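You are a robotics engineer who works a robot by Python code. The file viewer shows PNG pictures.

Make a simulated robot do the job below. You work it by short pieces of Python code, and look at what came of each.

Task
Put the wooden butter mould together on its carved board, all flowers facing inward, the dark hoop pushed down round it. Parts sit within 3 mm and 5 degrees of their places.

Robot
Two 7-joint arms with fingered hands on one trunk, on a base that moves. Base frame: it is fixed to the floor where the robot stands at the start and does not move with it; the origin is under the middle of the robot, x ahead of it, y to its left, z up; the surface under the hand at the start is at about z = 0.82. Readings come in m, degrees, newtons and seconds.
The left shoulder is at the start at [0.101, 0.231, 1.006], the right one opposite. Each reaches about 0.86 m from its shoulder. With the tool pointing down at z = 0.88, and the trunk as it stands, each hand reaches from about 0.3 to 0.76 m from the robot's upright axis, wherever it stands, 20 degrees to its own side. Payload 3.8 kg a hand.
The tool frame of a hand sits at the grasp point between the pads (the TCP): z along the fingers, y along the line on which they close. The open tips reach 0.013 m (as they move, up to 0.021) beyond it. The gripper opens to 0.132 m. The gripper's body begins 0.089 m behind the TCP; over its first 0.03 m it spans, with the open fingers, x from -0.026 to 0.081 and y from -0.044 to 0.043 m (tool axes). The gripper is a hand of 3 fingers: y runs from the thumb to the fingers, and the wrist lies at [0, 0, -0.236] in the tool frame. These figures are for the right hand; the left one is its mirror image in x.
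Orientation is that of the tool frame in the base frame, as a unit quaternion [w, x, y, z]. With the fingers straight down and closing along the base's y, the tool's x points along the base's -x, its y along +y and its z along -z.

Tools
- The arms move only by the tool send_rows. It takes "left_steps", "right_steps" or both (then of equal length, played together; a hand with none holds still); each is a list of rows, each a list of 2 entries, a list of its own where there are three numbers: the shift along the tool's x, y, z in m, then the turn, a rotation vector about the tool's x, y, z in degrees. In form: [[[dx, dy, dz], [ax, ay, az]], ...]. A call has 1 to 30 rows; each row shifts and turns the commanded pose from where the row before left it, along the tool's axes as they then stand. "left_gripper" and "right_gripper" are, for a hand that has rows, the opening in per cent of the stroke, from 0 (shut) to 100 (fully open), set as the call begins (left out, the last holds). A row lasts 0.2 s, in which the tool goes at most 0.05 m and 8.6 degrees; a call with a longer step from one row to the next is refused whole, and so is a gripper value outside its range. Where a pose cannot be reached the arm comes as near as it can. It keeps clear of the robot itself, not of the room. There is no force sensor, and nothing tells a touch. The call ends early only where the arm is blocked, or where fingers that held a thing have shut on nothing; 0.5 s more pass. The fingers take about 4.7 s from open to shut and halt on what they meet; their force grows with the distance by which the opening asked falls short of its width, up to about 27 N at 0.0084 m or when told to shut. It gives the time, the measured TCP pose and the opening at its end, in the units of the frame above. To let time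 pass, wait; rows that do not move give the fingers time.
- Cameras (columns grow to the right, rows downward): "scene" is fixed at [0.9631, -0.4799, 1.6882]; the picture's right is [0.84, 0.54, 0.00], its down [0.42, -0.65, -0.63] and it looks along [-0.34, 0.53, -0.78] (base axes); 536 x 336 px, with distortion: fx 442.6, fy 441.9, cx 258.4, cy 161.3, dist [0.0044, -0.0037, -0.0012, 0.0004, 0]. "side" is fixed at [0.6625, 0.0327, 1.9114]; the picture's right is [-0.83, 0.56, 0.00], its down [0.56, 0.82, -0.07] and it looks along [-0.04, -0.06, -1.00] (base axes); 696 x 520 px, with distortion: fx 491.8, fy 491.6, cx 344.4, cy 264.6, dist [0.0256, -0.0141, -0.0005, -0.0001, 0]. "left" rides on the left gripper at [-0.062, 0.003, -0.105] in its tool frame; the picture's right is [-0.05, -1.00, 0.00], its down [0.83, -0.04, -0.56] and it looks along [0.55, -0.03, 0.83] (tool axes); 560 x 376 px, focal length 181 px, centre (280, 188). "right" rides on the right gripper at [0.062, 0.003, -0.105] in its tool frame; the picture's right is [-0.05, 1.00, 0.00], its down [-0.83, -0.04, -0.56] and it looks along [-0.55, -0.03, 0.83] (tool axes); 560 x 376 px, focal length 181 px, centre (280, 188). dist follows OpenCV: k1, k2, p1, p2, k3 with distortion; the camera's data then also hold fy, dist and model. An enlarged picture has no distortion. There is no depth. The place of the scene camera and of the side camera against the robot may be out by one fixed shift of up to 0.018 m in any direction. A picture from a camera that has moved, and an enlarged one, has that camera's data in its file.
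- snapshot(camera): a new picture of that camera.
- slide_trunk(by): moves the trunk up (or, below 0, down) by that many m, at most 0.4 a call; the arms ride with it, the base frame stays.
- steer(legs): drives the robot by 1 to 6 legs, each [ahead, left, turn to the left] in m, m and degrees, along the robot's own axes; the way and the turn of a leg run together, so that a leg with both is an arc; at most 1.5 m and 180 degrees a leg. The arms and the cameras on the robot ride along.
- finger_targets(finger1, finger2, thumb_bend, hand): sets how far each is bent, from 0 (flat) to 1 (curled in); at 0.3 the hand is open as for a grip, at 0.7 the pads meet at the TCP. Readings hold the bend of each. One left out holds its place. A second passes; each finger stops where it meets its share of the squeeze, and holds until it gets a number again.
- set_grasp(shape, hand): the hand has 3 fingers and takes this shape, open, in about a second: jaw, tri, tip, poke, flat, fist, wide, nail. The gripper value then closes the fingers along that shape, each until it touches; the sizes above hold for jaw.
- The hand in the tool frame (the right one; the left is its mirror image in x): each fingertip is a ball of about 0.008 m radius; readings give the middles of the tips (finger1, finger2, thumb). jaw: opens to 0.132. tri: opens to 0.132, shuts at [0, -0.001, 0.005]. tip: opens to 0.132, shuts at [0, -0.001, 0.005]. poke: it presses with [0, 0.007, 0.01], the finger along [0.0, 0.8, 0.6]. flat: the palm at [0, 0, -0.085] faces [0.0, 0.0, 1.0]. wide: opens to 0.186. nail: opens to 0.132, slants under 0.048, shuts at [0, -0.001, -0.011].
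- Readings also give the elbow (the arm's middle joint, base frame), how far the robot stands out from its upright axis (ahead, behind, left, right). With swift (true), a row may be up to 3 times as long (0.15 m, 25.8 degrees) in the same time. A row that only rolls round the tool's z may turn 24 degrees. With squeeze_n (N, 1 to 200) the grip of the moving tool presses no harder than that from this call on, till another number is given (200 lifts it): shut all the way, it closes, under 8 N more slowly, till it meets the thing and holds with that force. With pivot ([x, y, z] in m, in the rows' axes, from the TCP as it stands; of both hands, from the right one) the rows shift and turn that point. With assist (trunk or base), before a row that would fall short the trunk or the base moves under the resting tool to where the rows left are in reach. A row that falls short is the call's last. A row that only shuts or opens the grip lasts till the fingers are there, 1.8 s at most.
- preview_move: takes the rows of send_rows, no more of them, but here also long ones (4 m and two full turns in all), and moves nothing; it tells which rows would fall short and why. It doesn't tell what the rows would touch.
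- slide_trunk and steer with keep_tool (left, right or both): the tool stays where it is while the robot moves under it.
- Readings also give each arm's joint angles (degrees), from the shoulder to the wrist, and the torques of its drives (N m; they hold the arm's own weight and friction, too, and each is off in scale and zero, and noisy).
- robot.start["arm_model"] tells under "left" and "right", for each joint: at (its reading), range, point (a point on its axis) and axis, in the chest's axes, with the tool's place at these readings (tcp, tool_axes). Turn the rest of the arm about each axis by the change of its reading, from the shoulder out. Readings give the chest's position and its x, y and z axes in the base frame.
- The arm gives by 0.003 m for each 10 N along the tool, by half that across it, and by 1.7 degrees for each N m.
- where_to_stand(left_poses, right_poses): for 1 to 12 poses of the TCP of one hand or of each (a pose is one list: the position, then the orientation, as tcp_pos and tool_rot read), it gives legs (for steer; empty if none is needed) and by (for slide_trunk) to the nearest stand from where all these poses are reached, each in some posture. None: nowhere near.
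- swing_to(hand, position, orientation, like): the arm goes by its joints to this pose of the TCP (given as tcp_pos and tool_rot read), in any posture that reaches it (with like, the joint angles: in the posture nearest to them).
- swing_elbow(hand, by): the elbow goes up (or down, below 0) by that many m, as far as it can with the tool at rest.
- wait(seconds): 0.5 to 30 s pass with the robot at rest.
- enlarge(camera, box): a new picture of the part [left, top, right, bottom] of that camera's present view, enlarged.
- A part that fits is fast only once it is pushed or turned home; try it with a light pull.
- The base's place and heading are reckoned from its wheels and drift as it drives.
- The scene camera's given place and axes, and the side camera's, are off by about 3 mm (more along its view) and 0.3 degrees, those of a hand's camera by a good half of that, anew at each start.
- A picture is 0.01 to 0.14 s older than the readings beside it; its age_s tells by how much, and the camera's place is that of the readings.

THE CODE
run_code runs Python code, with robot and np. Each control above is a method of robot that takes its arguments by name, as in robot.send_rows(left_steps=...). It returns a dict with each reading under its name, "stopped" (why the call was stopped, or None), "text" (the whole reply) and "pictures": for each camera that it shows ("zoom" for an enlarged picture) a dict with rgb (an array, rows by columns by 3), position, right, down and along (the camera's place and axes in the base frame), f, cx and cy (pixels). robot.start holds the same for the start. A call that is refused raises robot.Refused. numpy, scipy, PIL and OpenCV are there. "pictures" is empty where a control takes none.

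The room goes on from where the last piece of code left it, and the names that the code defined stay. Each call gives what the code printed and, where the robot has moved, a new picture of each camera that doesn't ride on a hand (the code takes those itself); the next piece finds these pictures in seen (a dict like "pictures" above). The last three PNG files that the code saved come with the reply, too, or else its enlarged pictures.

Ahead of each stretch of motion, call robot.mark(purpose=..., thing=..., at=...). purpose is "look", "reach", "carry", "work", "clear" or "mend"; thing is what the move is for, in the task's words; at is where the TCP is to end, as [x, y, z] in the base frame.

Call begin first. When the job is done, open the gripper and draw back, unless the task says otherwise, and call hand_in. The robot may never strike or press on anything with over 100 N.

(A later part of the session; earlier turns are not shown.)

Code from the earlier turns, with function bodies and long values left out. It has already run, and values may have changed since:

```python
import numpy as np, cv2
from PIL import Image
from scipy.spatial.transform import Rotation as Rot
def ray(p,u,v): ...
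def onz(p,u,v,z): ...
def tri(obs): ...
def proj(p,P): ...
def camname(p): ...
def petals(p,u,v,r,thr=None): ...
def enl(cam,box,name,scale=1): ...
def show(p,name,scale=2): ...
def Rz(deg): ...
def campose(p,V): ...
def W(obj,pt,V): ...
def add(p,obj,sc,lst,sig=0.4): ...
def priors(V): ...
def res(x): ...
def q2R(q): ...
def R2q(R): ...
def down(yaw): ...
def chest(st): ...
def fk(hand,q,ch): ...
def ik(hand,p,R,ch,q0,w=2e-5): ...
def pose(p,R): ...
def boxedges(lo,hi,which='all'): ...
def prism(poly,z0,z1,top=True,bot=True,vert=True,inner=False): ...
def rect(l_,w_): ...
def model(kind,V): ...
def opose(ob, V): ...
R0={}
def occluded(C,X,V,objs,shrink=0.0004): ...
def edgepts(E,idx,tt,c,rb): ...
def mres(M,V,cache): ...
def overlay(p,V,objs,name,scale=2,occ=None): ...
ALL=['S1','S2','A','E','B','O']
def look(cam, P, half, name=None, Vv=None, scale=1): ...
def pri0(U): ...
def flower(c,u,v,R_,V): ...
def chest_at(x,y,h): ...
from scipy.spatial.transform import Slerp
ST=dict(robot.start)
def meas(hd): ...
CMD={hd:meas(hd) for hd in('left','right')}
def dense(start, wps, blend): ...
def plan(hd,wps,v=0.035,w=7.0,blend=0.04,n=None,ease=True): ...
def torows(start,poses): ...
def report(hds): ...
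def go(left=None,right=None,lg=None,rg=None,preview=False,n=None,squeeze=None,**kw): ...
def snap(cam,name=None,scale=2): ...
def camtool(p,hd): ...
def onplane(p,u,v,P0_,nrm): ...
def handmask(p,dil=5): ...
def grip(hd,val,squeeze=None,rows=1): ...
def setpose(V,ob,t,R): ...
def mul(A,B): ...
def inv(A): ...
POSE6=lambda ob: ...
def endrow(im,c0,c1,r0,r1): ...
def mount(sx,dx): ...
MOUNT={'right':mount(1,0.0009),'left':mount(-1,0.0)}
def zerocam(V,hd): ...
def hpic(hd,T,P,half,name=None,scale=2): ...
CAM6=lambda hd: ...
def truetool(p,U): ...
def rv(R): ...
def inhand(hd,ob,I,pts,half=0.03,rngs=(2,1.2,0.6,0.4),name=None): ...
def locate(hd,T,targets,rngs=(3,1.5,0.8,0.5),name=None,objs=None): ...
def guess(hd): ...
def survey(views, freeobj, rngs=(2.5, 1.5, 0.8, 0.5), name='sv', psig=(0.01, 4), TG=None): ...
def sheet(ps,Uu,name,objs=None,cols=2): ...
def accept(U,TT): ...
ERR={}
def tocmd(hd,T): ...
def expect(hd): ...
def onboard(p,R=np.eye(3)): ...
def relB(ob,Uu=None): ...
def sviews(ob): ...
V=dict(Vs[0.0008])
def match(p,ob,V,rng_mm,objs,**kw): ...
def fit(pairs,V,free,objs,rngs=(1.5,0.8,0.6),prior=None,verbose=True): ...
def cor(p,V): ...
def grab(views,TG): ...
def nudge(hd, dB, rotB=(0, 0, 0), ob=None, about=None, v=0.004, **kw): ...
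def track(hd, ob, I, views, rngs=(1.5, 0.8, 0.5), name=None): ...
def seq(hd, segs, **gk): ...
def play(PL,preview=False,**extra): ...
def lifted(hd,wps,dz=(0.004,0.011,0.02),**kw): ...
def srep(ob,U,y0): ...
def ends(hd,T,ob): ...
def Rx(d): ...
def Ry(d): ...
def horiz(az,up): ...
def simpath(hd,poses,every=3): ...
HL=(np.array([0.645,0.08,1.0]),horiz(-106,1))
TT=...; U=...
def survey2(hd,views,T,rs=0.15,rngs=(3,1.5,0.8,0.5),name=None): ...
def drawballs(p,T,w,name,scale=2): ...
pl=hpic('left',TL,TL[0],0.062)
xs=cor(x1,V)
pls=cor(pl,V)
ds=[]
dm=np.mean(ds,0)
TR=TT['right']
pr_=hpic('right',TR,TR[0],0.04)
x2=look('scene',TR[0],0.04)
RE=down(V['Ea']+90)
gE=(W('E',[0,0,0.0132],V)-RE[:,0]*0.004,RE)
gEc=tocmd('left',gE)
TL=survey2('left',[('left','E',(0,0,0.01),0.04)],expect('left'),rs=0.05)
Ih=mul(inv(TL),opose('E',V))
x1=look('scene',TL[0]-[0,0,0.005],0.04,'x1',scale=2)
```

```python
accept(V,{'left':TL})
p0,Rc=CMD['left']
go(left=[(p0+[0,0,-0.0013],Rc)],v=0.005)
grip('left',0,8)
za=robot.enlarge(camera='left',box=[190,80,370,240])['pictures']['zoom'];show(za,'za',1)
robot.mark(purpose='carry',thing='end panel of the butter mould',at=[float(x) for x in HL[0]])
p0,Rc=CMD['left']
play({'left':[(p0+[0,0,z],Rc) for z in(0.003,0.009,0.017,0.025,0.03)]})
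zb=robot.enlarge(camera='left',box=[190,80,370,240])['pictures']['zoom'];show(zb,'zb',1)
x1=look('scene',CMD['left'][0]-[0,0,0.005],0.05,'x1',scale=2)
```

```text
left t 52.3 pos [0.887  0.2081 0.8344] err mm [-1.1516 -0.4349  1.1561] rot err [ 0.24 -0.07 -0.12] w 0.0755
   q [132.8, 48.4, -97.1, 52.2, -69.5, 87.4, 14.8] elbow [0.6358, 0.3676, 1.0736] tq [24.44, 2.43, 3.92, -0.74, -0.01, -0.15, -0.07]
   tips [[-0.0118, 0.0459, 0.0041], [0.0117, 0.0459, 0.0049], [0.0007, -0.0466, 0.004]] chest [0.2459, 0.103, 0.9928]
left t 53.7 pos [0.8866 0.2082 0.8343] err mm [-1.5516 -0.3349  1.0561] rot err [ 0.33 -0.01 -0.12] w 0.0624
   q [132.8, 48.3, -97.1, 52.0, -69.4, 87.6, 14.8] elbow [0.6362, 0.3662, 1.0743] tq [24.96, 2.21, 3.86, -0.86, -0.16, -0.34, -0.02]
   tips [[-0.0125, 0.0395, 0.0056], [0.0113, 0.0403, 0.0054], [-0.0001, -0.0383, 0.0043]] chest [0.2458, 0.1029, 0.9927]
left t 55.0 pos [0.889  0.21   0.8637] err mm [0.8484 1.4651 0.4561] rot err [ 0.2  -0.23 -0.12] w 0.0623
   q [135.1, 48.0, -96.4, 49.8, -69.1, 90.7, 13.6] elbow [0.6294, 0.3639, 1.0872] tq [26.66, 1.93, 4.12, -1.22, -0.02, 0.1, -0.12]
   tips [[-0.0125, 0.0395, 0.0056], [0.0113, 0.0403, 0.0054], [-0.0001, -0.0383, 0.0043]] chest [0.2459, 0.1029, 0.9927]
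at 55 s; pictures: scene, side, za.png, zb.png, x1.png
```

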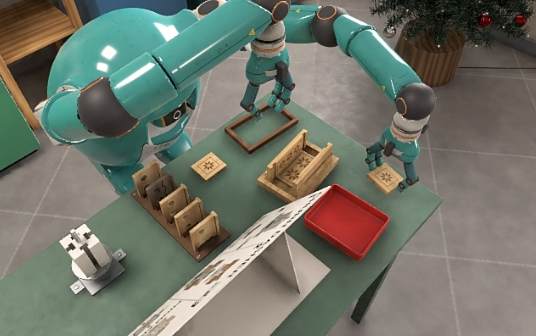

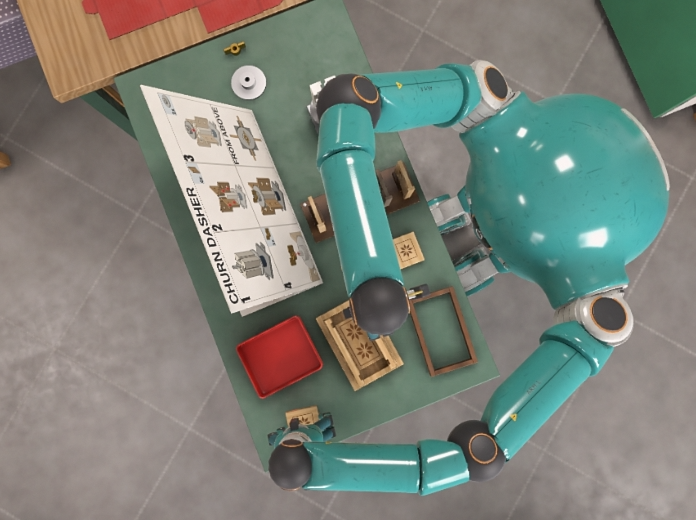

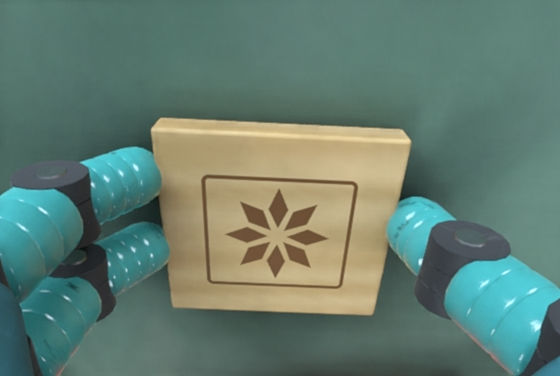

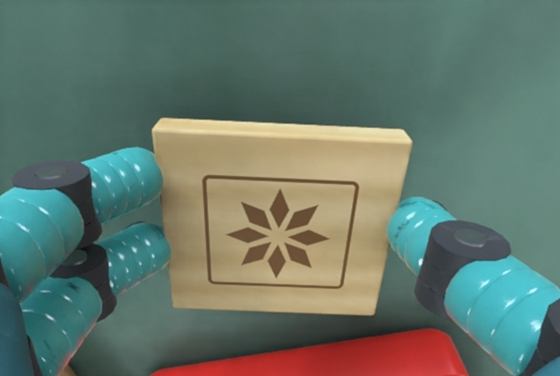

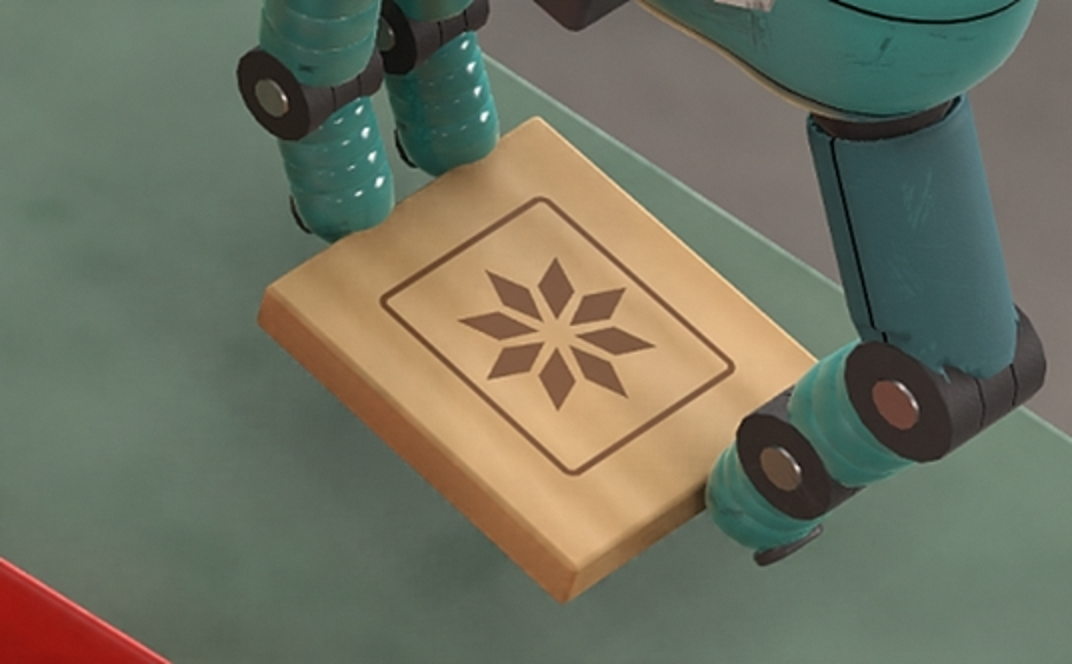

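```python
def hspheres(hd,w):
    sx=1 if hd=='right' else -1;S=[];yt=w/2+0.008
    for x in(0.012,-0.012):
        pts=np.array([[x,yt,0.005,0.009],[x,0.022+0.6*yt,-0.017,0.013],[x,0.037+0.33*yt,-0.049,0.016],[x,0.03,-0.085,0.014]])
        S+=list(pts)+list((pts[1:]+pts[:-1])/2)
    pts=np.array([[0,-yt-0.001,0.004,0.0105],[0,-0.017-0.68*yt,-0.018,0.014],[0,-0.041-0.35*yt,-0.046,0.017],[0,-0.03,-0.085,0.015]])
    S+=list(pts)+list((pts[1:]+pts[:-1])/2)
    S+=[[0,0.016,-0.112,0.031],[0,-0.016,-0.112,0.031],[0,0,-0.15,0.037],[0,0,-0.19,0.037],[0,0,-0.236,0.042],[sx*0.068,0.003,-0.113,0.02],[-sx*0.048,0,-0.125,0.02]]
    return np.array(S)
def place(S,T): return np.c_[S[:,:3]@T[1].T+T[0],S[:,3]]
def platespheres(I):
    P=np.array([[x,y,0.005] for x in np.linspace(-0.029,0.029,5) for y in np.linspace(-0.026,0.026,5)]);return np.c_[P@I[1].T+I[0],np.full(len(P),0.007)]
def dbox(S,T,lo,hi):
    P=(S[:,:3]-T[0])@T[1];return (np.linalg.norm(np.maximum(0,np.maximum(np.array(lo)-P,P-np.array(hi))),axis=1)-S[:,3]).min()
c0=np.array([0.695,-0.016,0.822]);cu=np.array([0.6032,-0.4304,0.822])-c0;cv_=np.array([0.8408,-0.0474,1.088])-c0
cu/=np.linalg.norm(cu);cv_-=cu*(cu@cv_);cv_/=np.linalg.norm(cv_);CARD=(c0,np.stack([cu,cv_,np.cross(cu,cv_)],1))
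def clear(PL,w,held={}):
    N=max(len(v) for v in PL.values());out={}
    for n_ in range(N):
        SS={}
        for hd in('left','right'):
            T=PL[hd][min(n_,len(PL[hd])-1)] if hd in PL else CMD[hd];T=(T[0]+ERR[hd][0],T[1]);S=hspheres(hd,w[hd])
            if hd in held: S=np.r_[S,platespheres(held[hd])]
            SS[hd]=S=place(S,T)
            if hd in PL:
                for nm,dv in(('mould',dbox(S,opose('B',V),[-0.076,-0.048,0],[0.076,0.048,0.072])),('card',dbox(S,CARD,[0,0,0],[0.43,0.31,0.001])),('rack',dbox(S,(np.array([0.418,-0.133,0.82]),Rz(-12.5)),[-0.01,0,0],[0.21,0.075,0.09])),('table',(S[:,2]-S[:,3]).min()-V['zt'])):
                    out[hd+'-'+nm]=min(out.get(hd+'-'+nm,(9,0)),(round(float(dv),3),n_))
        D=np.linalg.norm(SS['left'][:,None,:3]-SS['right'][None,:,:3],axis=2)-SS['left'][:,None,3]-SS['right'][None,:,3]
        out['hands']=min(out.get('hands',(9,0)),(round(float(D.min()),3),n_))
    print(out);return min(v[0] for v in out.values())
def inhandP(hd,ob,I,rngs=(2,1,0.5,0.4),name=None):
    T=expect(hd);Uu=dict(V);zerocam(Uu,hd);setpose(Uu,ob,*mul(T,I));U0=dict(Uu)
    p=hpic(hd,T,mul(T,I)[0],0.042)
    Uu,sg=fit([(p,ob)],Uu,POSE6(ob),[ob],rngs=rngs,prior=lambda U_:[(U_[ob+q]-U0[ob+q])/(0.01 if q in'xyz' else 2) for q in 'xyzabc'])
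    if name: overlay(p,Uu,[ob],name,1)
    return mul(inv(T),opose(ob,Uu))
IE=inhandP('left','E',Ih);print(IE)
HLc=tocmd('left',HL);p0,Rc=CMD['left']
def between(Ra,Rb,s): return Slerp([0,1],Rot.from_matrix([Ra,Rb]))(s).as_matrix()
PL={'left':plan('left',[(p0+[-0.03,-0.005,0.075],between(Rc,HLc[1],0.2)),(HLc[0]+[0.06,0.05,-0.003],between(Rc,HLc[1],0.85)),HLc],blend=0.06)}
play(PL,preview=True)
if clear(PL,{'left':0.063,'right':0.029},{'left':IE})>0.008:
    play(PL)
    IE2=inhandP('left','E',IE,name='ih');print(IE2)
```

```text
left/E:n141 0.05
(array([0.0044, 0.0008, 0.013 ]), array([[-0.0063, -1.    , -0.0027],
       [-1.    ,  0.0063,  0.0036],
       [-0.0035,  0.0027, -1.    ]]))
16 rows: every row is in reach
left fingertips at the last pose, as now bent (base frame): [[0.601, 0.085, 0.988], [0.601, 0.085, 1.012], [0.677, 0.064, 1.0]]
{'left-mould': (0.019, 15), 'left-card': (0.125, 14), 'left-rack': (0.178, 15), 'left-table': (0.037, 0), 'hands': (0.016, 13)}
left t 58.6 pos [0.6408 0.078  1.0004] err mm [-0.9405  0.4779  0.5236] rot err [-0.3   0.02 -0.02] w 0.0623
   q [99.8, 81.9, -62.3, 114.2, 4.5, 42.3, -2.4] elbow [0.5501, 0.5614, 1.0058] tq [17.36, 4.18, 6.25, 0.0, 0.91, 0.13, -0.04]
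   tips [[-0.0125, 0.0395, 0.0056], [0.0113, 0.0403, 0.0054], [-0.0001, -0.0383, 0.0043]] chest [0.2462, 0.1029, 0.992]
left/E:n154 0.05
(array([0.0044, 0.0007, 0.013 ]), array([[-0.0057, -1.    , -0.0054],
       [-1.    ,  0.0057,  0.0021],
       [-0.0021,  0.0054, -1.    ]]))
at 59 s; pictures: scene, side, ih.png
```

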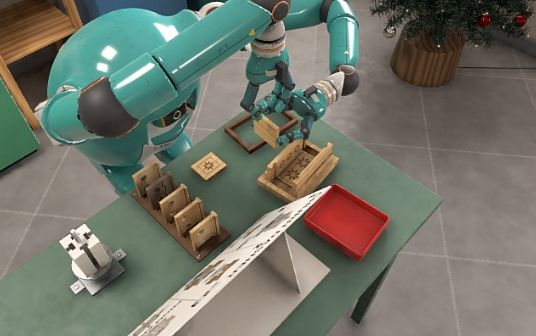

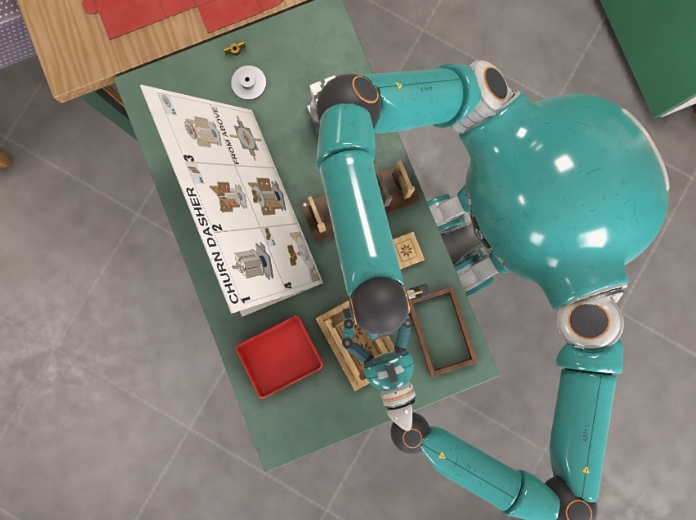

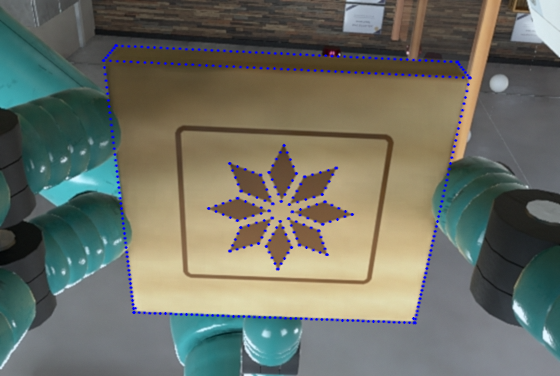

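```python
R0['E']=Rx(90)
IEL=(IE2[0],IE2[1]@Rz(180))
setpose(V,'E',*mul(expect('left'),IEL));print({q:round(V[q],4) for q in POSE6('E')})
U,TT=survey([('scene','E',(0,0,0.005),0.05),('right','E',(0,0.015,0.005),0.04),('right','B',(0,0,0.04),0.1,['B','S1','S2']),('right','O',(0,0,0.01),0.1,['O'])],{'E':'xyzabc'},rngs=(3,1.5,0.8,0.5),TG={'right':expect('right')},psig=(0.005,0.7))
PT=np.array([0,0.03,0.00475])
Ih=mul(inv(TT['right']),opose('E',U));print('plate top centre in right tool',Ih[0]+Ih[1]@PT,Ih[1])
```

```text
{'Ex': np.float64(0.6407), 'Ey': np.float64(0.0677), 'Ez': np.float64(0.1835), 'Ea': np.float64(164.121), 'Eb': np.float64(-0.2087), 'Ec': np.float64(0.3988)}
scene/E:n138 0.12  right/E:n76 0.11  right/B:n304 0.25  right/S1:n173 0.11  right/S2:n238 0.14  right/O:n350 0.08
right true [0.6417 0.0718 1.0651] true-CMD [ 2.75  0.92 -0.86] [ 0.05 -0.14  0.63] true-meas [3.74 1.63 0.54] [0.19 0.17 0.39]
E x=0.6404±0.0001(d-0.0003) y=0.0671±0.0001(d-0.0006) z=0.1838±0.0002(d+0.0003) a=164.1476±0.1374(d+0.0266) b=-0.4461±0.1390(d-0.2374) c=0.3372±0.2186(d-0.0616)
plate top centre in right tool [-0.      0.      0.0305] [[ 1.     -0.0057 -0.0005]
 [ 0.0006  0.0124  0.9999]
 [-0.0057 -0.9999  0.0124]]
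at 59 s; pictures: sv.png
```

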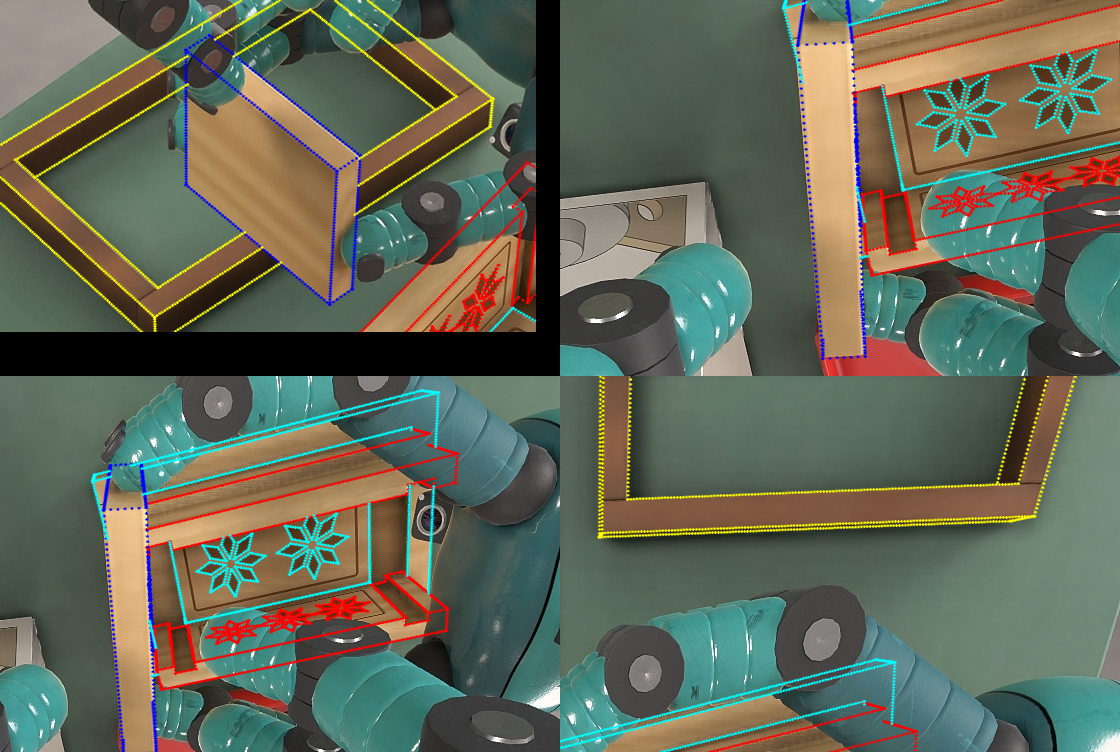

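```python
accept(U,TT)
p0,Rc=CMD['right'];tgt=(p0+Rc@[0,0.0002,0.0395],Rc)
PL={'right':plan('right',[tgt],v=0.018)}
play(PL,preview=True);cl=clear(PL,{'left':0.063,'right':0.022})
if cl>0.004:
    robot.mark(purpose='reach',thing='end panel of the butter mould, from the left hand',at=[float(x) for x in tgt[0]])
    play(PL,right_gripper=15)
    grip('right',0,15)
    IE3=inhandP('left','E',IEL,name='ih');print(IE3)
    x1=look('scene',CMD['right'][0]-[0,0,0.015],0.07,'x1',scale=2)
```

```text
5 rows: every row is in reach
right fingertips at the last pose, as now bent (base frame): [[0.634, 0.096, 1.021], [0.657, 0.089, 1.021], [0.632, 0.05, 1.022]]
{'right-mould': (0.119, 4), 'right-card': (0.158, 4), 'right-rack': (0.179, 4), 'right-table': (0.19, 4), 'hands': (0.011, 4)}
right t 59.9 pos [0.639  0.0704 1.0265] err mm [-0.0725 -0.7706 -0.0004] rot err [-0.15 -0.31  0.24] w 0.0199
   q [157.0, 43.6, -83.2, 84.8, 124.7, -99.1, -3.8] elbow [0.5136, -0.1969, 1.1937] tq [14.22, 5.11, 4.86, -2.24, 0.23, 0.15, 0.01]
   tips [[0.0121, 0.0182, 0.0048], [-0.0117, 0.0162, 0.0054], [-0.0004, -0.0188, 0.0032]] chest [0.246, 0.1029, 0.9926]
right t 61.4 pos [0.6389 0.0703 1.0266] err mm [-0.1725 -0.8706  0.0996] rot err [-0.15 -0.31  0.24] w 0.0046
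   q [156.9, 43.6, -83.2, 84.8, 124.7, -99.1, -3.9] elbow [0.5136, -0.1969, 1.1937] tq [14.73, 4.71, 4.9, -2.25, 0.25, 0.19, -0.02]
   tips [[0.0117, 0.011, 0.0051], [-0.0125, 0.0103, 0.0063], [-0.0002, -0.0109, 0.0035]] chest [0.246, 0.1029, 0.9926]
left/E:n139 0.06
(array([0.0046, 0.0007, 0.0129]), array([[ 0.0061,  0.9996, -0.027 ],
       [ 1.    , -0.0061, -0.0013],
       [-0.0015, -0.027 , -0.9996]]))
at 61 s; pictures: scene, side, ih.png, x1.png
```

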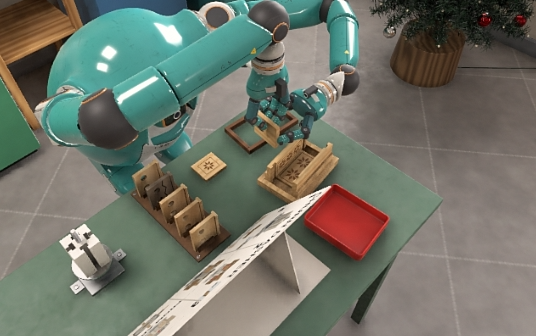

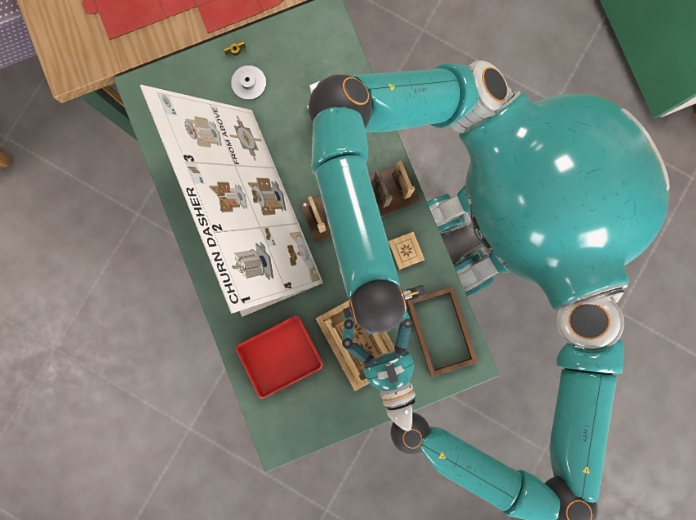

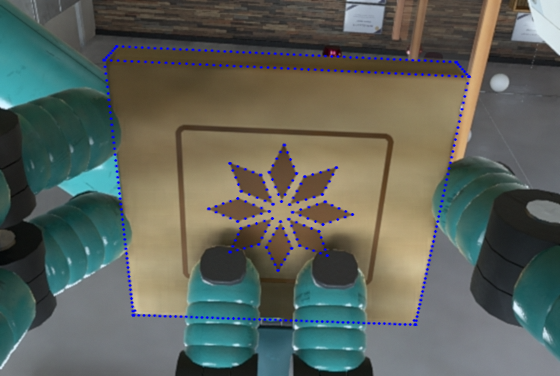

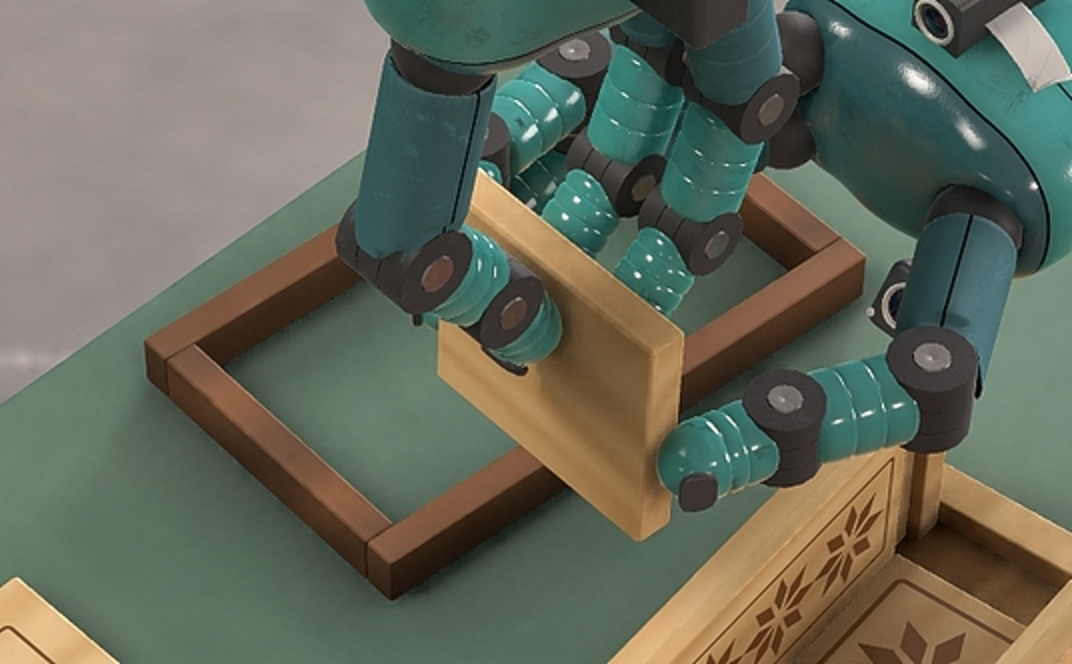

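```python
H2=(np.array([0.77,0.235,1.0]),horiz(40,-1))
wl2=tocmd('left',(H2[0]+H2[1][:,2]*0.008+[0,0,0.066],down(-50)))
robot.mark(purpose='clear',thing='end panel of the butter mould',at=[float(x) for x in wl2[0]])
grip('left',62)
IE3=inhandP('left','E',IE3);print(IE3)
setpose(V,'E',*mul(mul(opose('E',V),inv(IEL)),IE3))
U,TT=survey([('scene','E',(0,0,0.005),0.05),('right','E',(0,0.015,0.005),0.04),('right','B',(0,0,0.04),0.1,['B','S1','S2']),('right','O',(0,0,0.01),0.1,['O'])],{'E':'xyzabc'},rngs=(1.5,0.8,0.5),TG={'right':expect('right')},psig=(0.005,0.3))
IER=mul(inv(TT['right']),opose('E',U));print('plate top centre in right tool',IER[0]+IER[1]@PT,IER[1])
accept(U,TT)
p0,Rc=CMD['left']
PLl=plan('left',[(p0-Rc[:,2]*0.07+[0,0,0.005],Rc),(np.array([0.745,0.225,1.04]),between(Rc,wl2[1],0.45)),wl2],blend=0.04,w=8)
simpath('left',PLl)
def endpose(s,z,X=0.0004,Y=-0.0002,yaw=0):
    # plate pose for end s (-1,+1): z is its lower edge over the board's underside
    R=Rz(yaw)@Rz(-90*s)@Rx(90);c=np.array([s*0.06+X,Y,z+0.03]);return onboard(c-R@[0,0,V['ET']/2],R)
ERR['right']=(np.array([0.0036,0.0013,0.0]),Rot.from_rotvec(np.radians([0,-0.05,0.5])).as_matrix())
hov=tocmd('right',mul(endpose(-1,0.077,yaw=0.35),inv(IER)))
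PLr=[CMD['right']]*4+plan('right',[(hov[0]+[-0.004,0,0.03],hov[1]),hov],v=0.02,blend=0.03)
PL={'left':PLl,'right':PLr};play(PL,preview=True);clear(PL,{'left':0.082,'right':0.01},{'right':IER})
```

```text
left t 62.6 pos [0.641  0.0784 1.0005] err mm [-0.7405  0.8779  0.6236] rot err [-0.14 -0.06 -0.18] w 0.0804
   q [99.8, 81.9, -62.3, 114.1, 4.4, 42.4, -2.4] elbow [0.5498, 0.5599, 1.0065] tq [16.81, 4.12, 6.19, 0.13, 0.87, 0.05, -0.08]
   tips [[-0.0117, 0.0485, 0.0053], [0.0118, 0.0494, 0.0053], [0.0001, -0.0487, 0.004]] chest [0.246, 0.1029, 0.9926]
left/E:n139 0.05
(array([0.0043, 0.0012, 0.0129]), array([[ 0.0277,  0.9988, -0.0408],
       [ 0.9995, -0.0283, -0.0136],
       [-0.0148, -0.0404, -0.9991]]))
scene/E:n140 0.08  right/E:n101 0.14  right/B:n308 0.26  right/S1:n174 0.11  right/S2:n192 0.14  right/O:n324 0.10
right true [0.6422 0.0726 1.026 ] true-CMD [ 3.1   1.43 -0.53] [ 0.02 -0.02  0.62] true-meas [ 3.27  2.2  -0.53] [0.17 0.29 0.38]
E x=0.6403±0.0001(d+0.0003) y=0.0674±0.0001(d+0.0001) z=0.1845±0.0001(d+0.0008) a=163.2825±0.1142(d+0.0746) b=-2.0800±0.1476(d-0.0630) c=2.0754±0.1678(d-0.0588)
plate top centre in right tool [-0.0004  0.0006 -0.0092] [[ 0.9996 -0.0252 -0.0149]
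 [ 0.0161  0.0471  0.9988]
 [-0.0245 -0.9986  0.0474]]
0 [ 99.  83. -62. 113.   5.  44.  -3.] elbow [0.544 0.565 1.009] 0.0
3 [102.  84. -62.  97.  -1.  69.  -4.] elbow [0.542 0.566 1.02 ] 0.0
6 [113.  73. -62.  74. -13.  95. -10.] elbow [0.587 0.512 1.031] 0.0
9 [ 144.   62. -110.   49.   -4.  115.  -43.] elbow [0.601 0.434 1.126] 0.0007
10 [ 151.   59. -125.   49.   -0.  115.  -55.] elbow [0.593 0.418 1.154] 0.0093
11 [ 156.   56. -134.   48.   -0.  115.  -64.] elbow [0.588 0.403 1.172] 0.013
12 [ 160.   53. -141.   47.   -0.  115.  -73.] elbow [0.582 0.385 1.188] 0.0134
13 [ 163.   49. -147.   46.   -1.  115.  -82.] elbow [0.577 0.368 1.2  ] 0.0113
14 [ 164.   48. -147.   45.   -5.  115.  -87.] elbow [0.574 0.358 1.205] 0.0072
15 [ 165.   46. -147.   43.   -9.  115.  -93.] elbow [0.571 0.348 1.21 ] 0.0012
18 [ 170.   53. -131.   57.  -33.  104.  -99.] elbow [0.547 0.381 1.232] 0.0
21 [ 170.   59. -119.   67.  -47.  100.  -99.] elbow [0.54  0.411 1.23 ] 0.0
22 rows: left hand would fall short: row 10, 11, 12, 13, 14, 15, 16, 17, 18 (row 10: joint 6 at its end (1 is at the shoulder); short by 0.004 m and 2.0 degrees; another posture of the arm reaches the last pose; with assist the robot looks for a place from which the rows are in reach)
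left fingertips at the last pose, as now bent (base frame): [[0.817, 0.261, 1.061], [0.802, 0.279, 1.061], [0.735, 0.207, 1.062]]
right fingertips at the last pose, as now bent (base frame): [[0.677, 0.087, 0.943], [0.701, 0.084, 0.943], [0.687, 0.064, 0.943]]
{'left-mould': (0.02, 0), 'left-card': (0.126, 0), 'left-rack': (0.199, 0), 'left-table': (0.092, 0), 'right-mould': (0.002, 10), 'right-card': (0.089, 10), 'right-rack': (0.147, 10), 'right-table': (0.074, 10), 'hands': (0.01, 0)}
at 63 s; pictures: scene, side, sv.png
```

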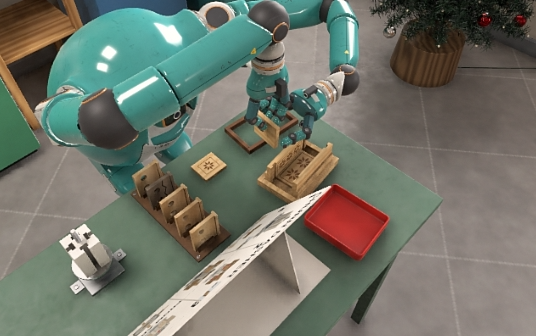

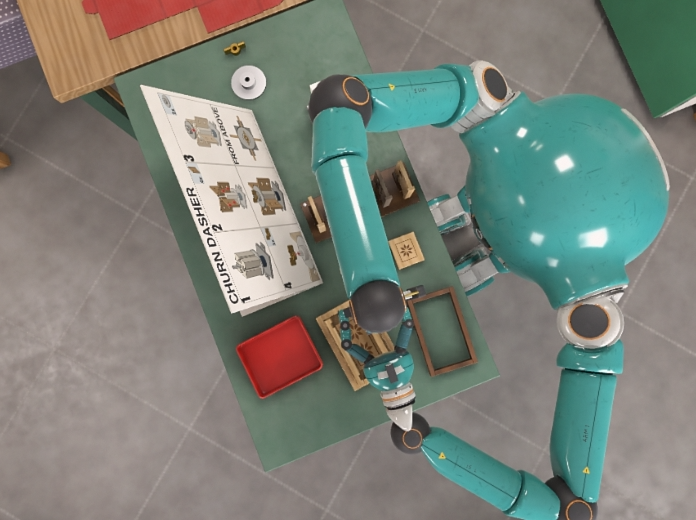

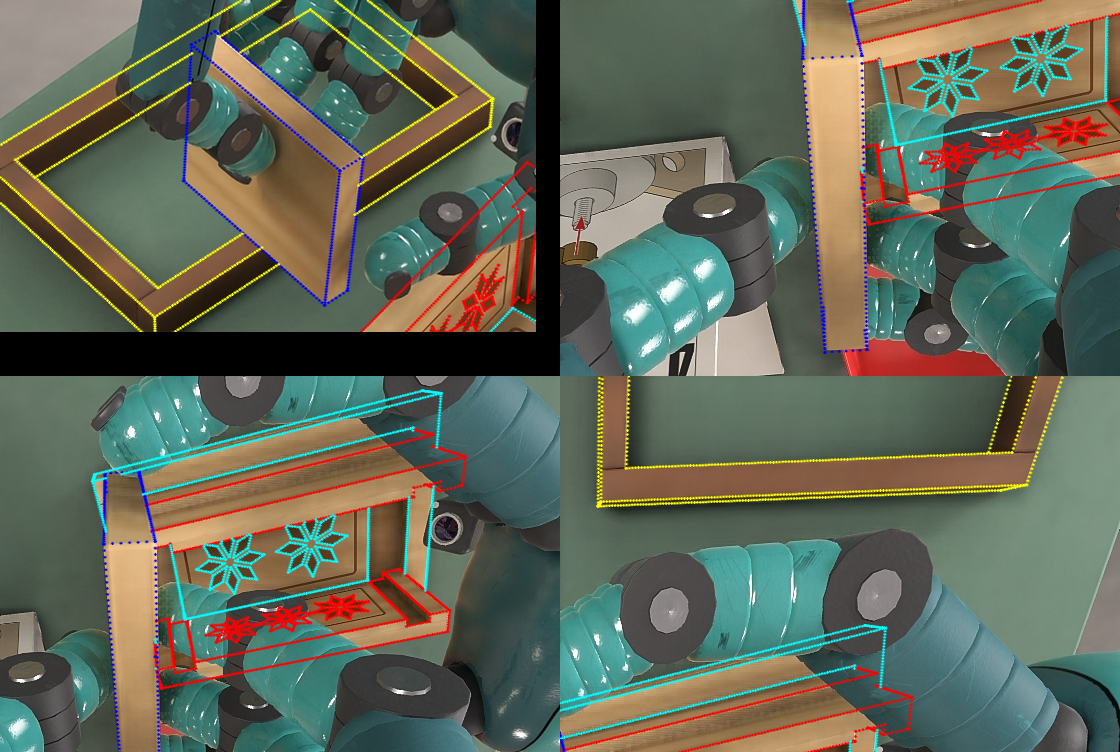

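```python
def jointway(hd,Ta,Tb,seed,n=5,qa=None):
    ch=chest(ST);qa,_=ik(hd,*Ta,ch,np.array(ST[hd+'_joint angles']) if qa is None else qa);qb,er=ik(hd,*Tb,ch,np.array(seed,float));print(np.round(qa),np.round(qb),er)
    out=[]
    for s in np.linspace(0,1,n+2)[1:-1]:
        p,R,_=fk(hd,qa+(qb-qa)*s,ch);U_,_,Vt=np.linalg.svd(R);out.append((p,U_@Vt))
    print(np.round([o[0] for o in out],3));return [Ta]+out+[Tb]
p0,Rc=CMD['left']
wps=jointway('left',(p0-Rc[:,2]*0.06+[0,0,0.01],Rc),wl2,[155,70,-88,75,-62,112,-90])
PLl=plan('left',wps,blend=0.04,w=8)
simpath('left',PLl)
PL={'left':PLl,'right':PLr};play(PL,preview=True);clear(PL,{'left':0.082,'right':0.01},{'right':IER})
```

```text
[ 98.  89. -61. 110.   7.  53.  -3.] [154.  62. -89.  68. -64. 112. -91.] 2.608818566591961e-06
[[0.657 0.132 1.001]
 [0.667 0.135 0.988]
 [0.689 0.147 0.98 ]
 [0.719 0.169 0.986]
 [0.751 0.2   1.013]]
0 [ 99.  83. -62. 113.   5.  44.  -2.] elbow [0.544 0.565 1.01 ] 0.0
3 [101.  85. -60. 105.  -2.  59. -10.] elbow [0.538 0.57  1.019] 0.0
6 [106.  81. -60.  99. -14.  68. -20.] elbow [0.558 0.55  1.022] 0.0
9 [111.  76. -59.  93. -26.  78. -31.] elbow [0.577 0.526 1.032] 0.0
12 [118.  71. -60.  86. -38.  89. -44.] elbow [0.593 0.499 1.05 ] 0.0
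15 [127.  67. -62.  79. -51. 101. -59.] elbow [0.603 0.47  1.078] 0.0
18 [137.  63. -65.  72. -65. 114. -76.] elbow [0.603 0.438 1.119] 0.0
21 [150.  62. -80.  68. -68. 115. -89.] elbow [0.584 0.425 1.167] 0.0
22 rows: every row is in reach
left fingertips at the last pose, as now bent (base frame): [[0.818, 0.261, 1.061], [0.802, 0.279, 1.061], [0.735, 0.207, 1.062]]
right fingertips at the last pose, as now bent (base frame): [[0.677, 0.087, 0.943], [0.701, 0.084, 0.943], [0.687, 0.064, 0.943]]
{'left-mould': (0.022, 0), 'left-card': (0.126, 0), 'left-rack': (0.2, 0), 'left-table': (0.094, 0), 'right-mould': (0.002, 10), 'right-card': (0.089, 10), 'right-rack': (0.147, 10), 'right-table': (0.074, 10), 'hands': (-0.022, 7)}
at 63 s; pictures: scene, side
```

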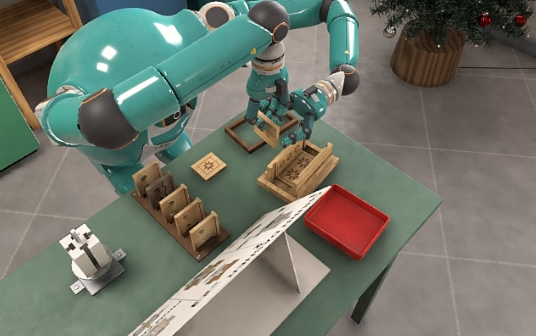

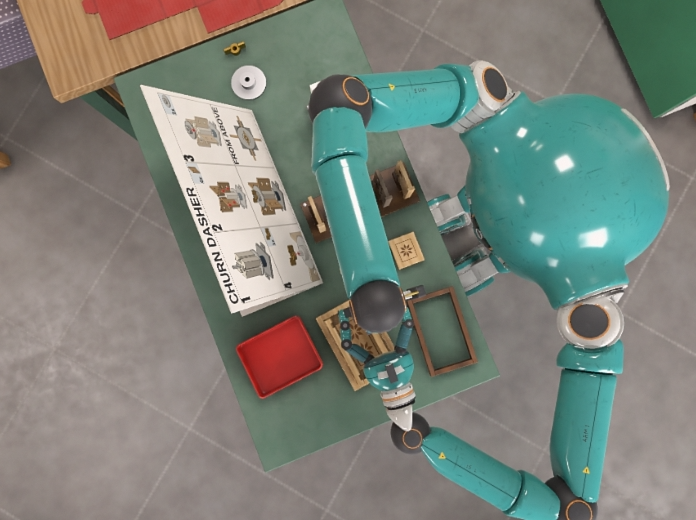

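```python
pa_,pb_=wps[0][0],wps[-1][0]
wps2=[wps[0]]+[(np.r_[(pa_+(pb_-pa_)*s)[:2],z],w[1]) for w,s,z in zip(wps[1:-1],(0.3,0.52,0.7,0.83,0.93),(1.005,1.0,0.995,1.0,1.02))]+[wps[-1]]
PLl=plan('left',wps2,blend=0.04,w=8)
PLr=[CMD['right']]*9+plan('right',[(hov[0]+[-0.004,0,0.03],hov[1]),hov],v=0.014,blend=0.03)
PL={'left':PLl,'right':PLr}
N=max(len(PLl),len(PLr));PLx={hd:v+[v[-1]]*(N-len(v)) for hd,v in PL.items()}
txt=robot.preview_move(**{hd+'_steps':torows(CMD[hd],PLx[hd]) for hd in PLx})['text'];print(txt)
clear(PL,{'left':0.082,'right':0.01},{'right':IER});simpath('left',PLl)
```

```text
every row is in reach
left fingertips at the last pose, as now bent (base frame): [[0.818, 0.261, 1.061], [0.802, 0.279, 1.061], [0.735, 0.207, 1.062]]
right fingertips at the last pose, as now bent (base frame): [[0.677, 0.087, 0.943], [0.701, 0.084, 0.942], [0.687, 0.064, 0.943]]
{'left-mould': (0.022, 0), 'left-card': (0.127, 0), 'left-rack': (0.2, 0), 'left-table': (0.094, 0), 'right-mould': (0.002, 17), 'right-card': (0.089, 17), 'right-rack': (0.147, 17), 'right-table': (0.074, 17), 'hands': (0.01, 0)}
0 [ 99.  83. -62. 113.   5.  44.  -2.] elbow [0.544 0.566 1.01 ] 0.0
3 [100.  85. -61. 100.  -1.  64.  -9.] elbow [0.537 0.571 1.018] 0.0
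6 [106.  80. -59.  87. -13.  79. -22.] elbow [0.561 0.546 1.021] 0.0
9 [112.  75. -59.  77. -25.  92. -36.] elbow [0.582 0.52  1.033] 0.0
12 [119.  71. -59.  70. -39. 102. -52.] elbow [0.595 0.495 1.053] 0.0
15 [127.  67. -61.  69. -53. 109. -66.] elbow [0.601 0.472 1.08 ] 0.0
18 [138.  64. -66.  69. -66. 115. -80.] elbow [0.599 0.444 1.121] 0.0
21 [150.  62. -80.  68. -68. 115. -89.] elbow [0.584 0.425 1.167] 0.0
at 63 s; pictures: scene, side
```

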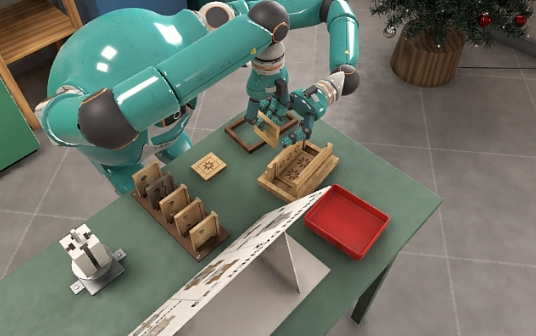

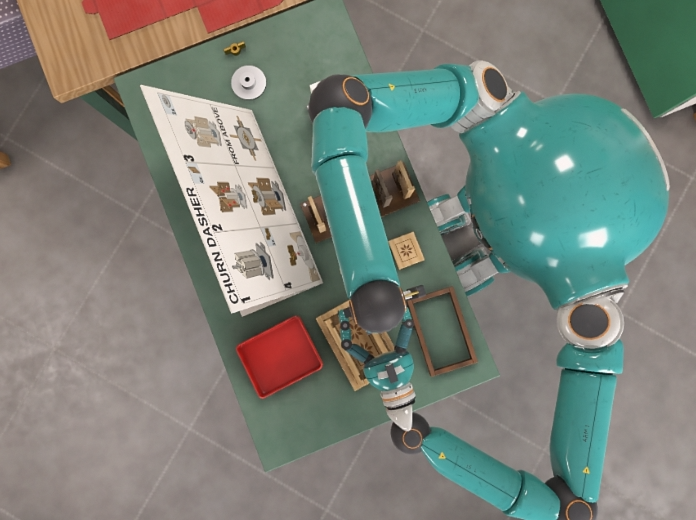

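```python
robot.mark(purpose='carry',thing='end panel of the butter mould',at=[float(x) for x in hov[0]-[0,0,0.065]])
play(PL,left_gripper=22)
setpose(V,'E',*mul(expect('right'),IER))
p=hpic('left',expect('left'),None,0);overlay(p,V,ALL,'l1')
p=hpic('right',expect('right'),None,0);overlay(p,V,ALL,'r1')
```

```text
left t 67.5 pos [0.7731 0.239  1.0667] err mm [0.2312 1.3356 0.8236] rot err [-0.08  0.24  0.03] w 0.0285
   q [150.3, 61.5, -81.2, 67.1, -67.7, 114.8, -89.9] elbow [0.5838, 0.426, 1.1676] tq [21.1, 0.09, 4.6, -0.65, 0.09, 0.04, -0.01]
   tips [[-0.0125, 0.0225, 0.0052], [0.012, 0.0226, 0.0061], [0.0005, -0.024, 0.0035]] chest [0.2452, 0.1029, 0.9928]
right t 67.5 pos [0.6874 0.0752 0.9476] err mm [-0.8818  1.1472 -1.1124] rot err [0.   0.02 0.21] w 0.0051
   q [147.6, 42.5, -84.8, 85.2, 116.2, -90.4, -18.1] elbow [0.5413, -0.198, 1.1516] tq [16.43, 5.37, 5.58, -1.51, 0.19, 0.21, -0.01]
   tips [[0.0117, 0.011, 0.0051], [-0.0117, 0.0102, 0.0053], [-0.0002, -0.0109, 0.0035]] chest [0.2452, 0.1029, 0.9928]
at 67 s; pictures: scene, side, l1.png, r1.png
```

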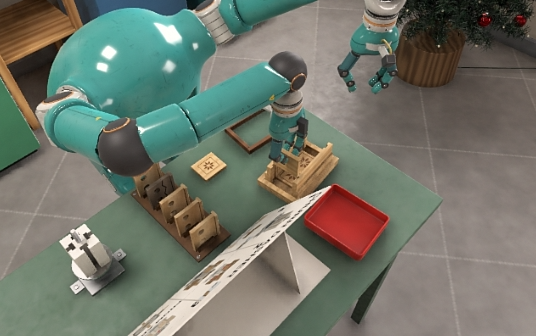

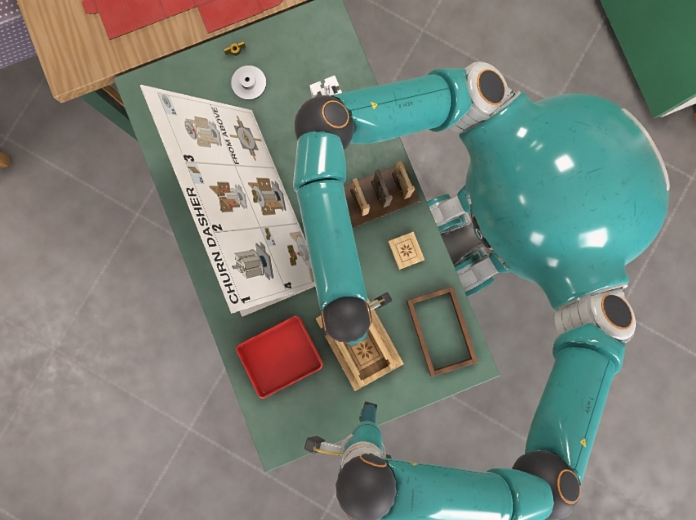

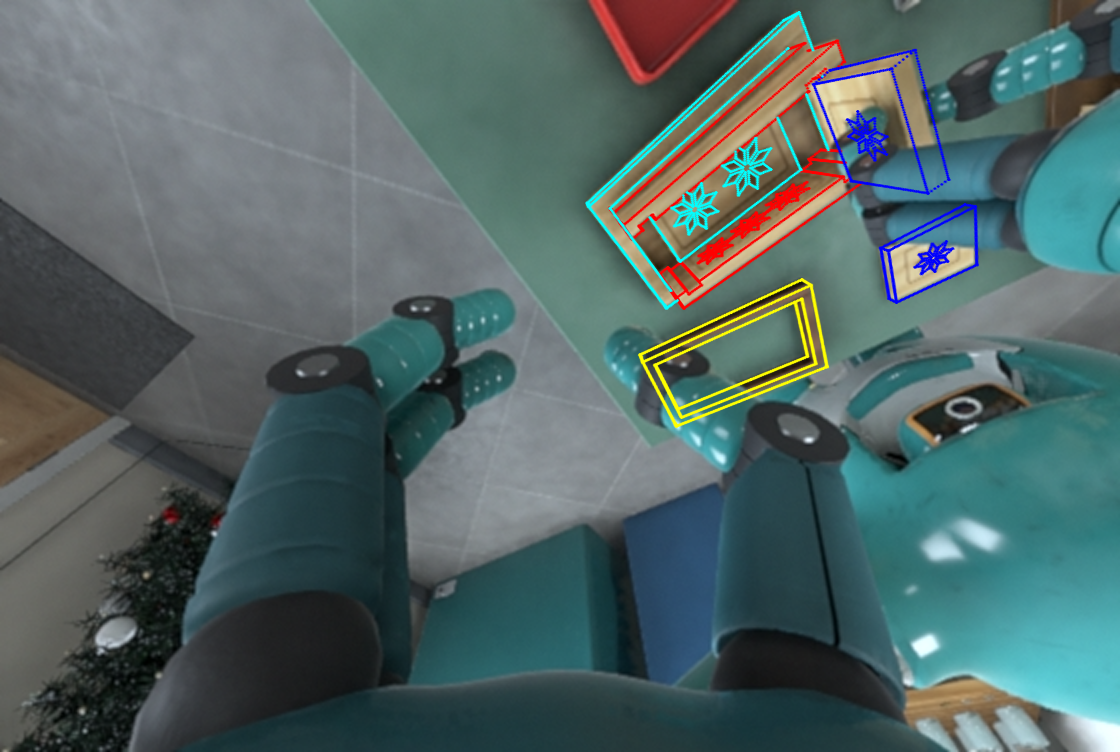

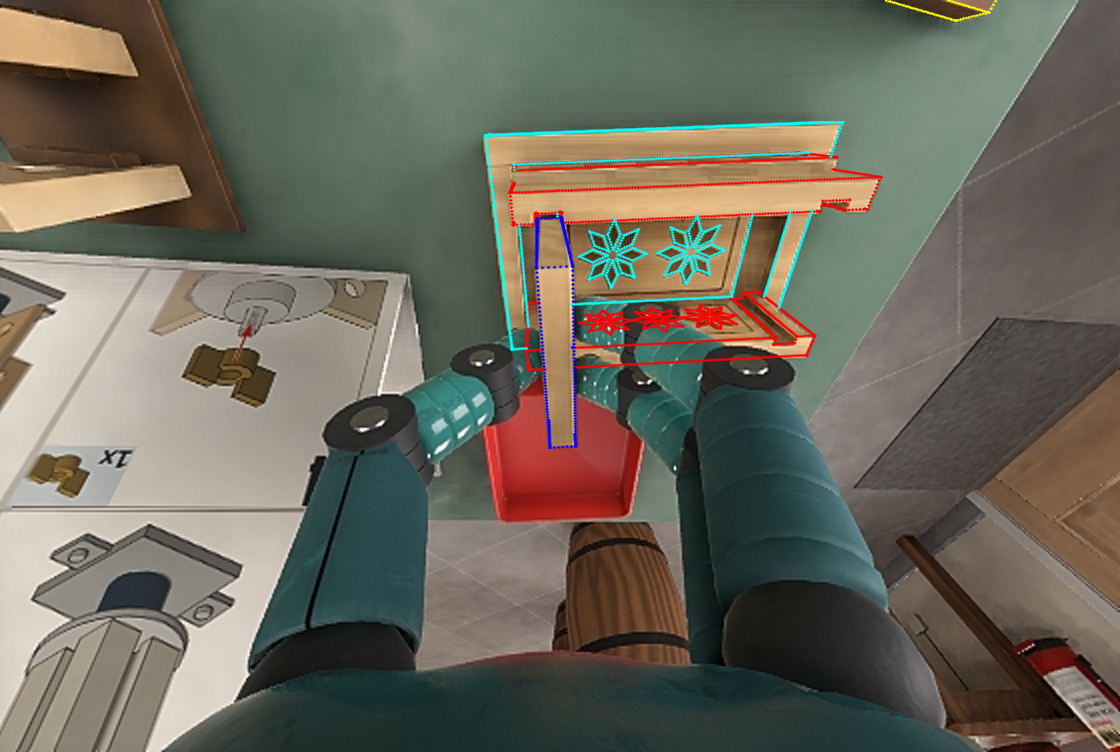

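```python
MO=['B','S1','S2']
def pviews(hd,ob,other=None):
    v=[('scene',ob,(0,-0.015,0.005),0.05,[ob]+MO),(hd,ob,(0.033 if hd=='right' else 0.033,-0.03,0.005),0.018,[ob,'S1','S2']),(hd,ob,(0,0.015,0.005),0.045,[ob]+MO),(hd,'B',(0,0,0.05),0.08,MO)]
    if other: v+=[(other,ob,(0,-0.01,0.005),0.06,[ob]+MO),(other,'B',(0,0,0.04),0.1,MO)]
    return v
def prep(ob,Uu,s):
    t,R=relB(ob,Uu);Rn_=Rz(-90*s)@Rx(90);e_=rv(R@Rn_.T);out=[]
    top=relB('S1',Uu)[0][2]+V['H']
    for sx in(-1,1):
        c=t+R@[sx*V['EL']/2,-V['EW']/2,V['ET']/2];zb=c[2]
        if c[2]<top: c=c+R[:,1]*(top-c[2])/R[2,1]
        side='S1' if c[1]>0 else 'S2';ts,Rs=relB(side,Uu)
        gs=[ts+Rs@[k_*(V['g1']+V['g2'])/2,-V['gd'],V['H']] for k_ in(-1,1)];gq=min(gs,key=lambda q:abs(q[0]-c[0]))
        out.append((side,(c-gq)*1000,zb*1000))
    out.sort(key=lambda o:o[0])
    dX=(out[0][1][0]+out[1][1][0])/2;dY=(out[0][1][1]+out[1][1][1])/2;yaw=np.degrees((out[1][1][0]-out[0][1][0])/67)
    print(f"dX {dX:.2f} dY {dY:.2f} yaw {yaw:.2f} tilt {e_[:2]} bottoms {out[0][2]:.2f} {out[1][2]:.2f} gaps {-out[0][1][1]:.2f} {out[1][1][1]:.2f}")
    return dX,dY,yaw,e_,(out[0][2]+out[1][2])/2
U,TT=survey(pviews('right','E','left'),{'E':'xyzabc'},rngs=(2,1.2,0.7,0.5),TG={hd:expect(hd) for hd in CMD},psig=(0.005,0.4))
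prep('E',U,-1)
I=mul(inv(TT['right']),opose('E',U));print(I[0]+I[1]@PT,rv(I[1]@IER[1].T))
```

```text
scene/E:n124 0.13  scene/B:n264 0.17  scene/S1:n159 0.08  scene/S2:n136 0.16  right/E:n35 0.08  right/S1:n43 0.12  right/E:n103 0.19  right/B:n182 0.10  right/S1:n17 0.02  right/S2:n85 0.11  right/B:n523 0.25  right/S1:n331 0.11  right/S2:n175 0.12  left/E:n122 0.16  left/B:n199 0.20  left/S1:n161 0.10  left/S2:n132 0.09  left/B:n499 0.17  left/S1:n364 0.13  left/S2:n218 0.23
left true [0.7758 0.2409 1.0657] true-CMD [ 2.96  3.23 -0.22] [-0.17  0.28  0.15] true-meas [ 2.73  1.9  -1.05] [-0.08  0.04  0.13]
right true [0.6917 0.0764 0.9471] true-CMD [ 3.45  2.36 -1.62] [0.08 0.03 0.66] true-meas [ 4.33  1.22 -0.51] [0.07 0.01 0.45]
E x=0.6919±0.0001(d+0.0002) y=0.0724±0.0001(d+0.0016) z=0.1054±0.0001(d-0.0016) a=174.5788±0.1117(d-0.1216) b=1.2389±0.1167(d+1.2389) c=-0.0437±0.1576(d-0.0437)
dX 2.27 dY 0.04 yaw -0.12 tilt [ 0.08 -1.24] bottoms 75.60 75.51 gaps 0.75 0.82
[-0.0008  0.0006 -0.0093] [-1.16 -0.05  0.31]
at 67 s; pictures: sv.png
```

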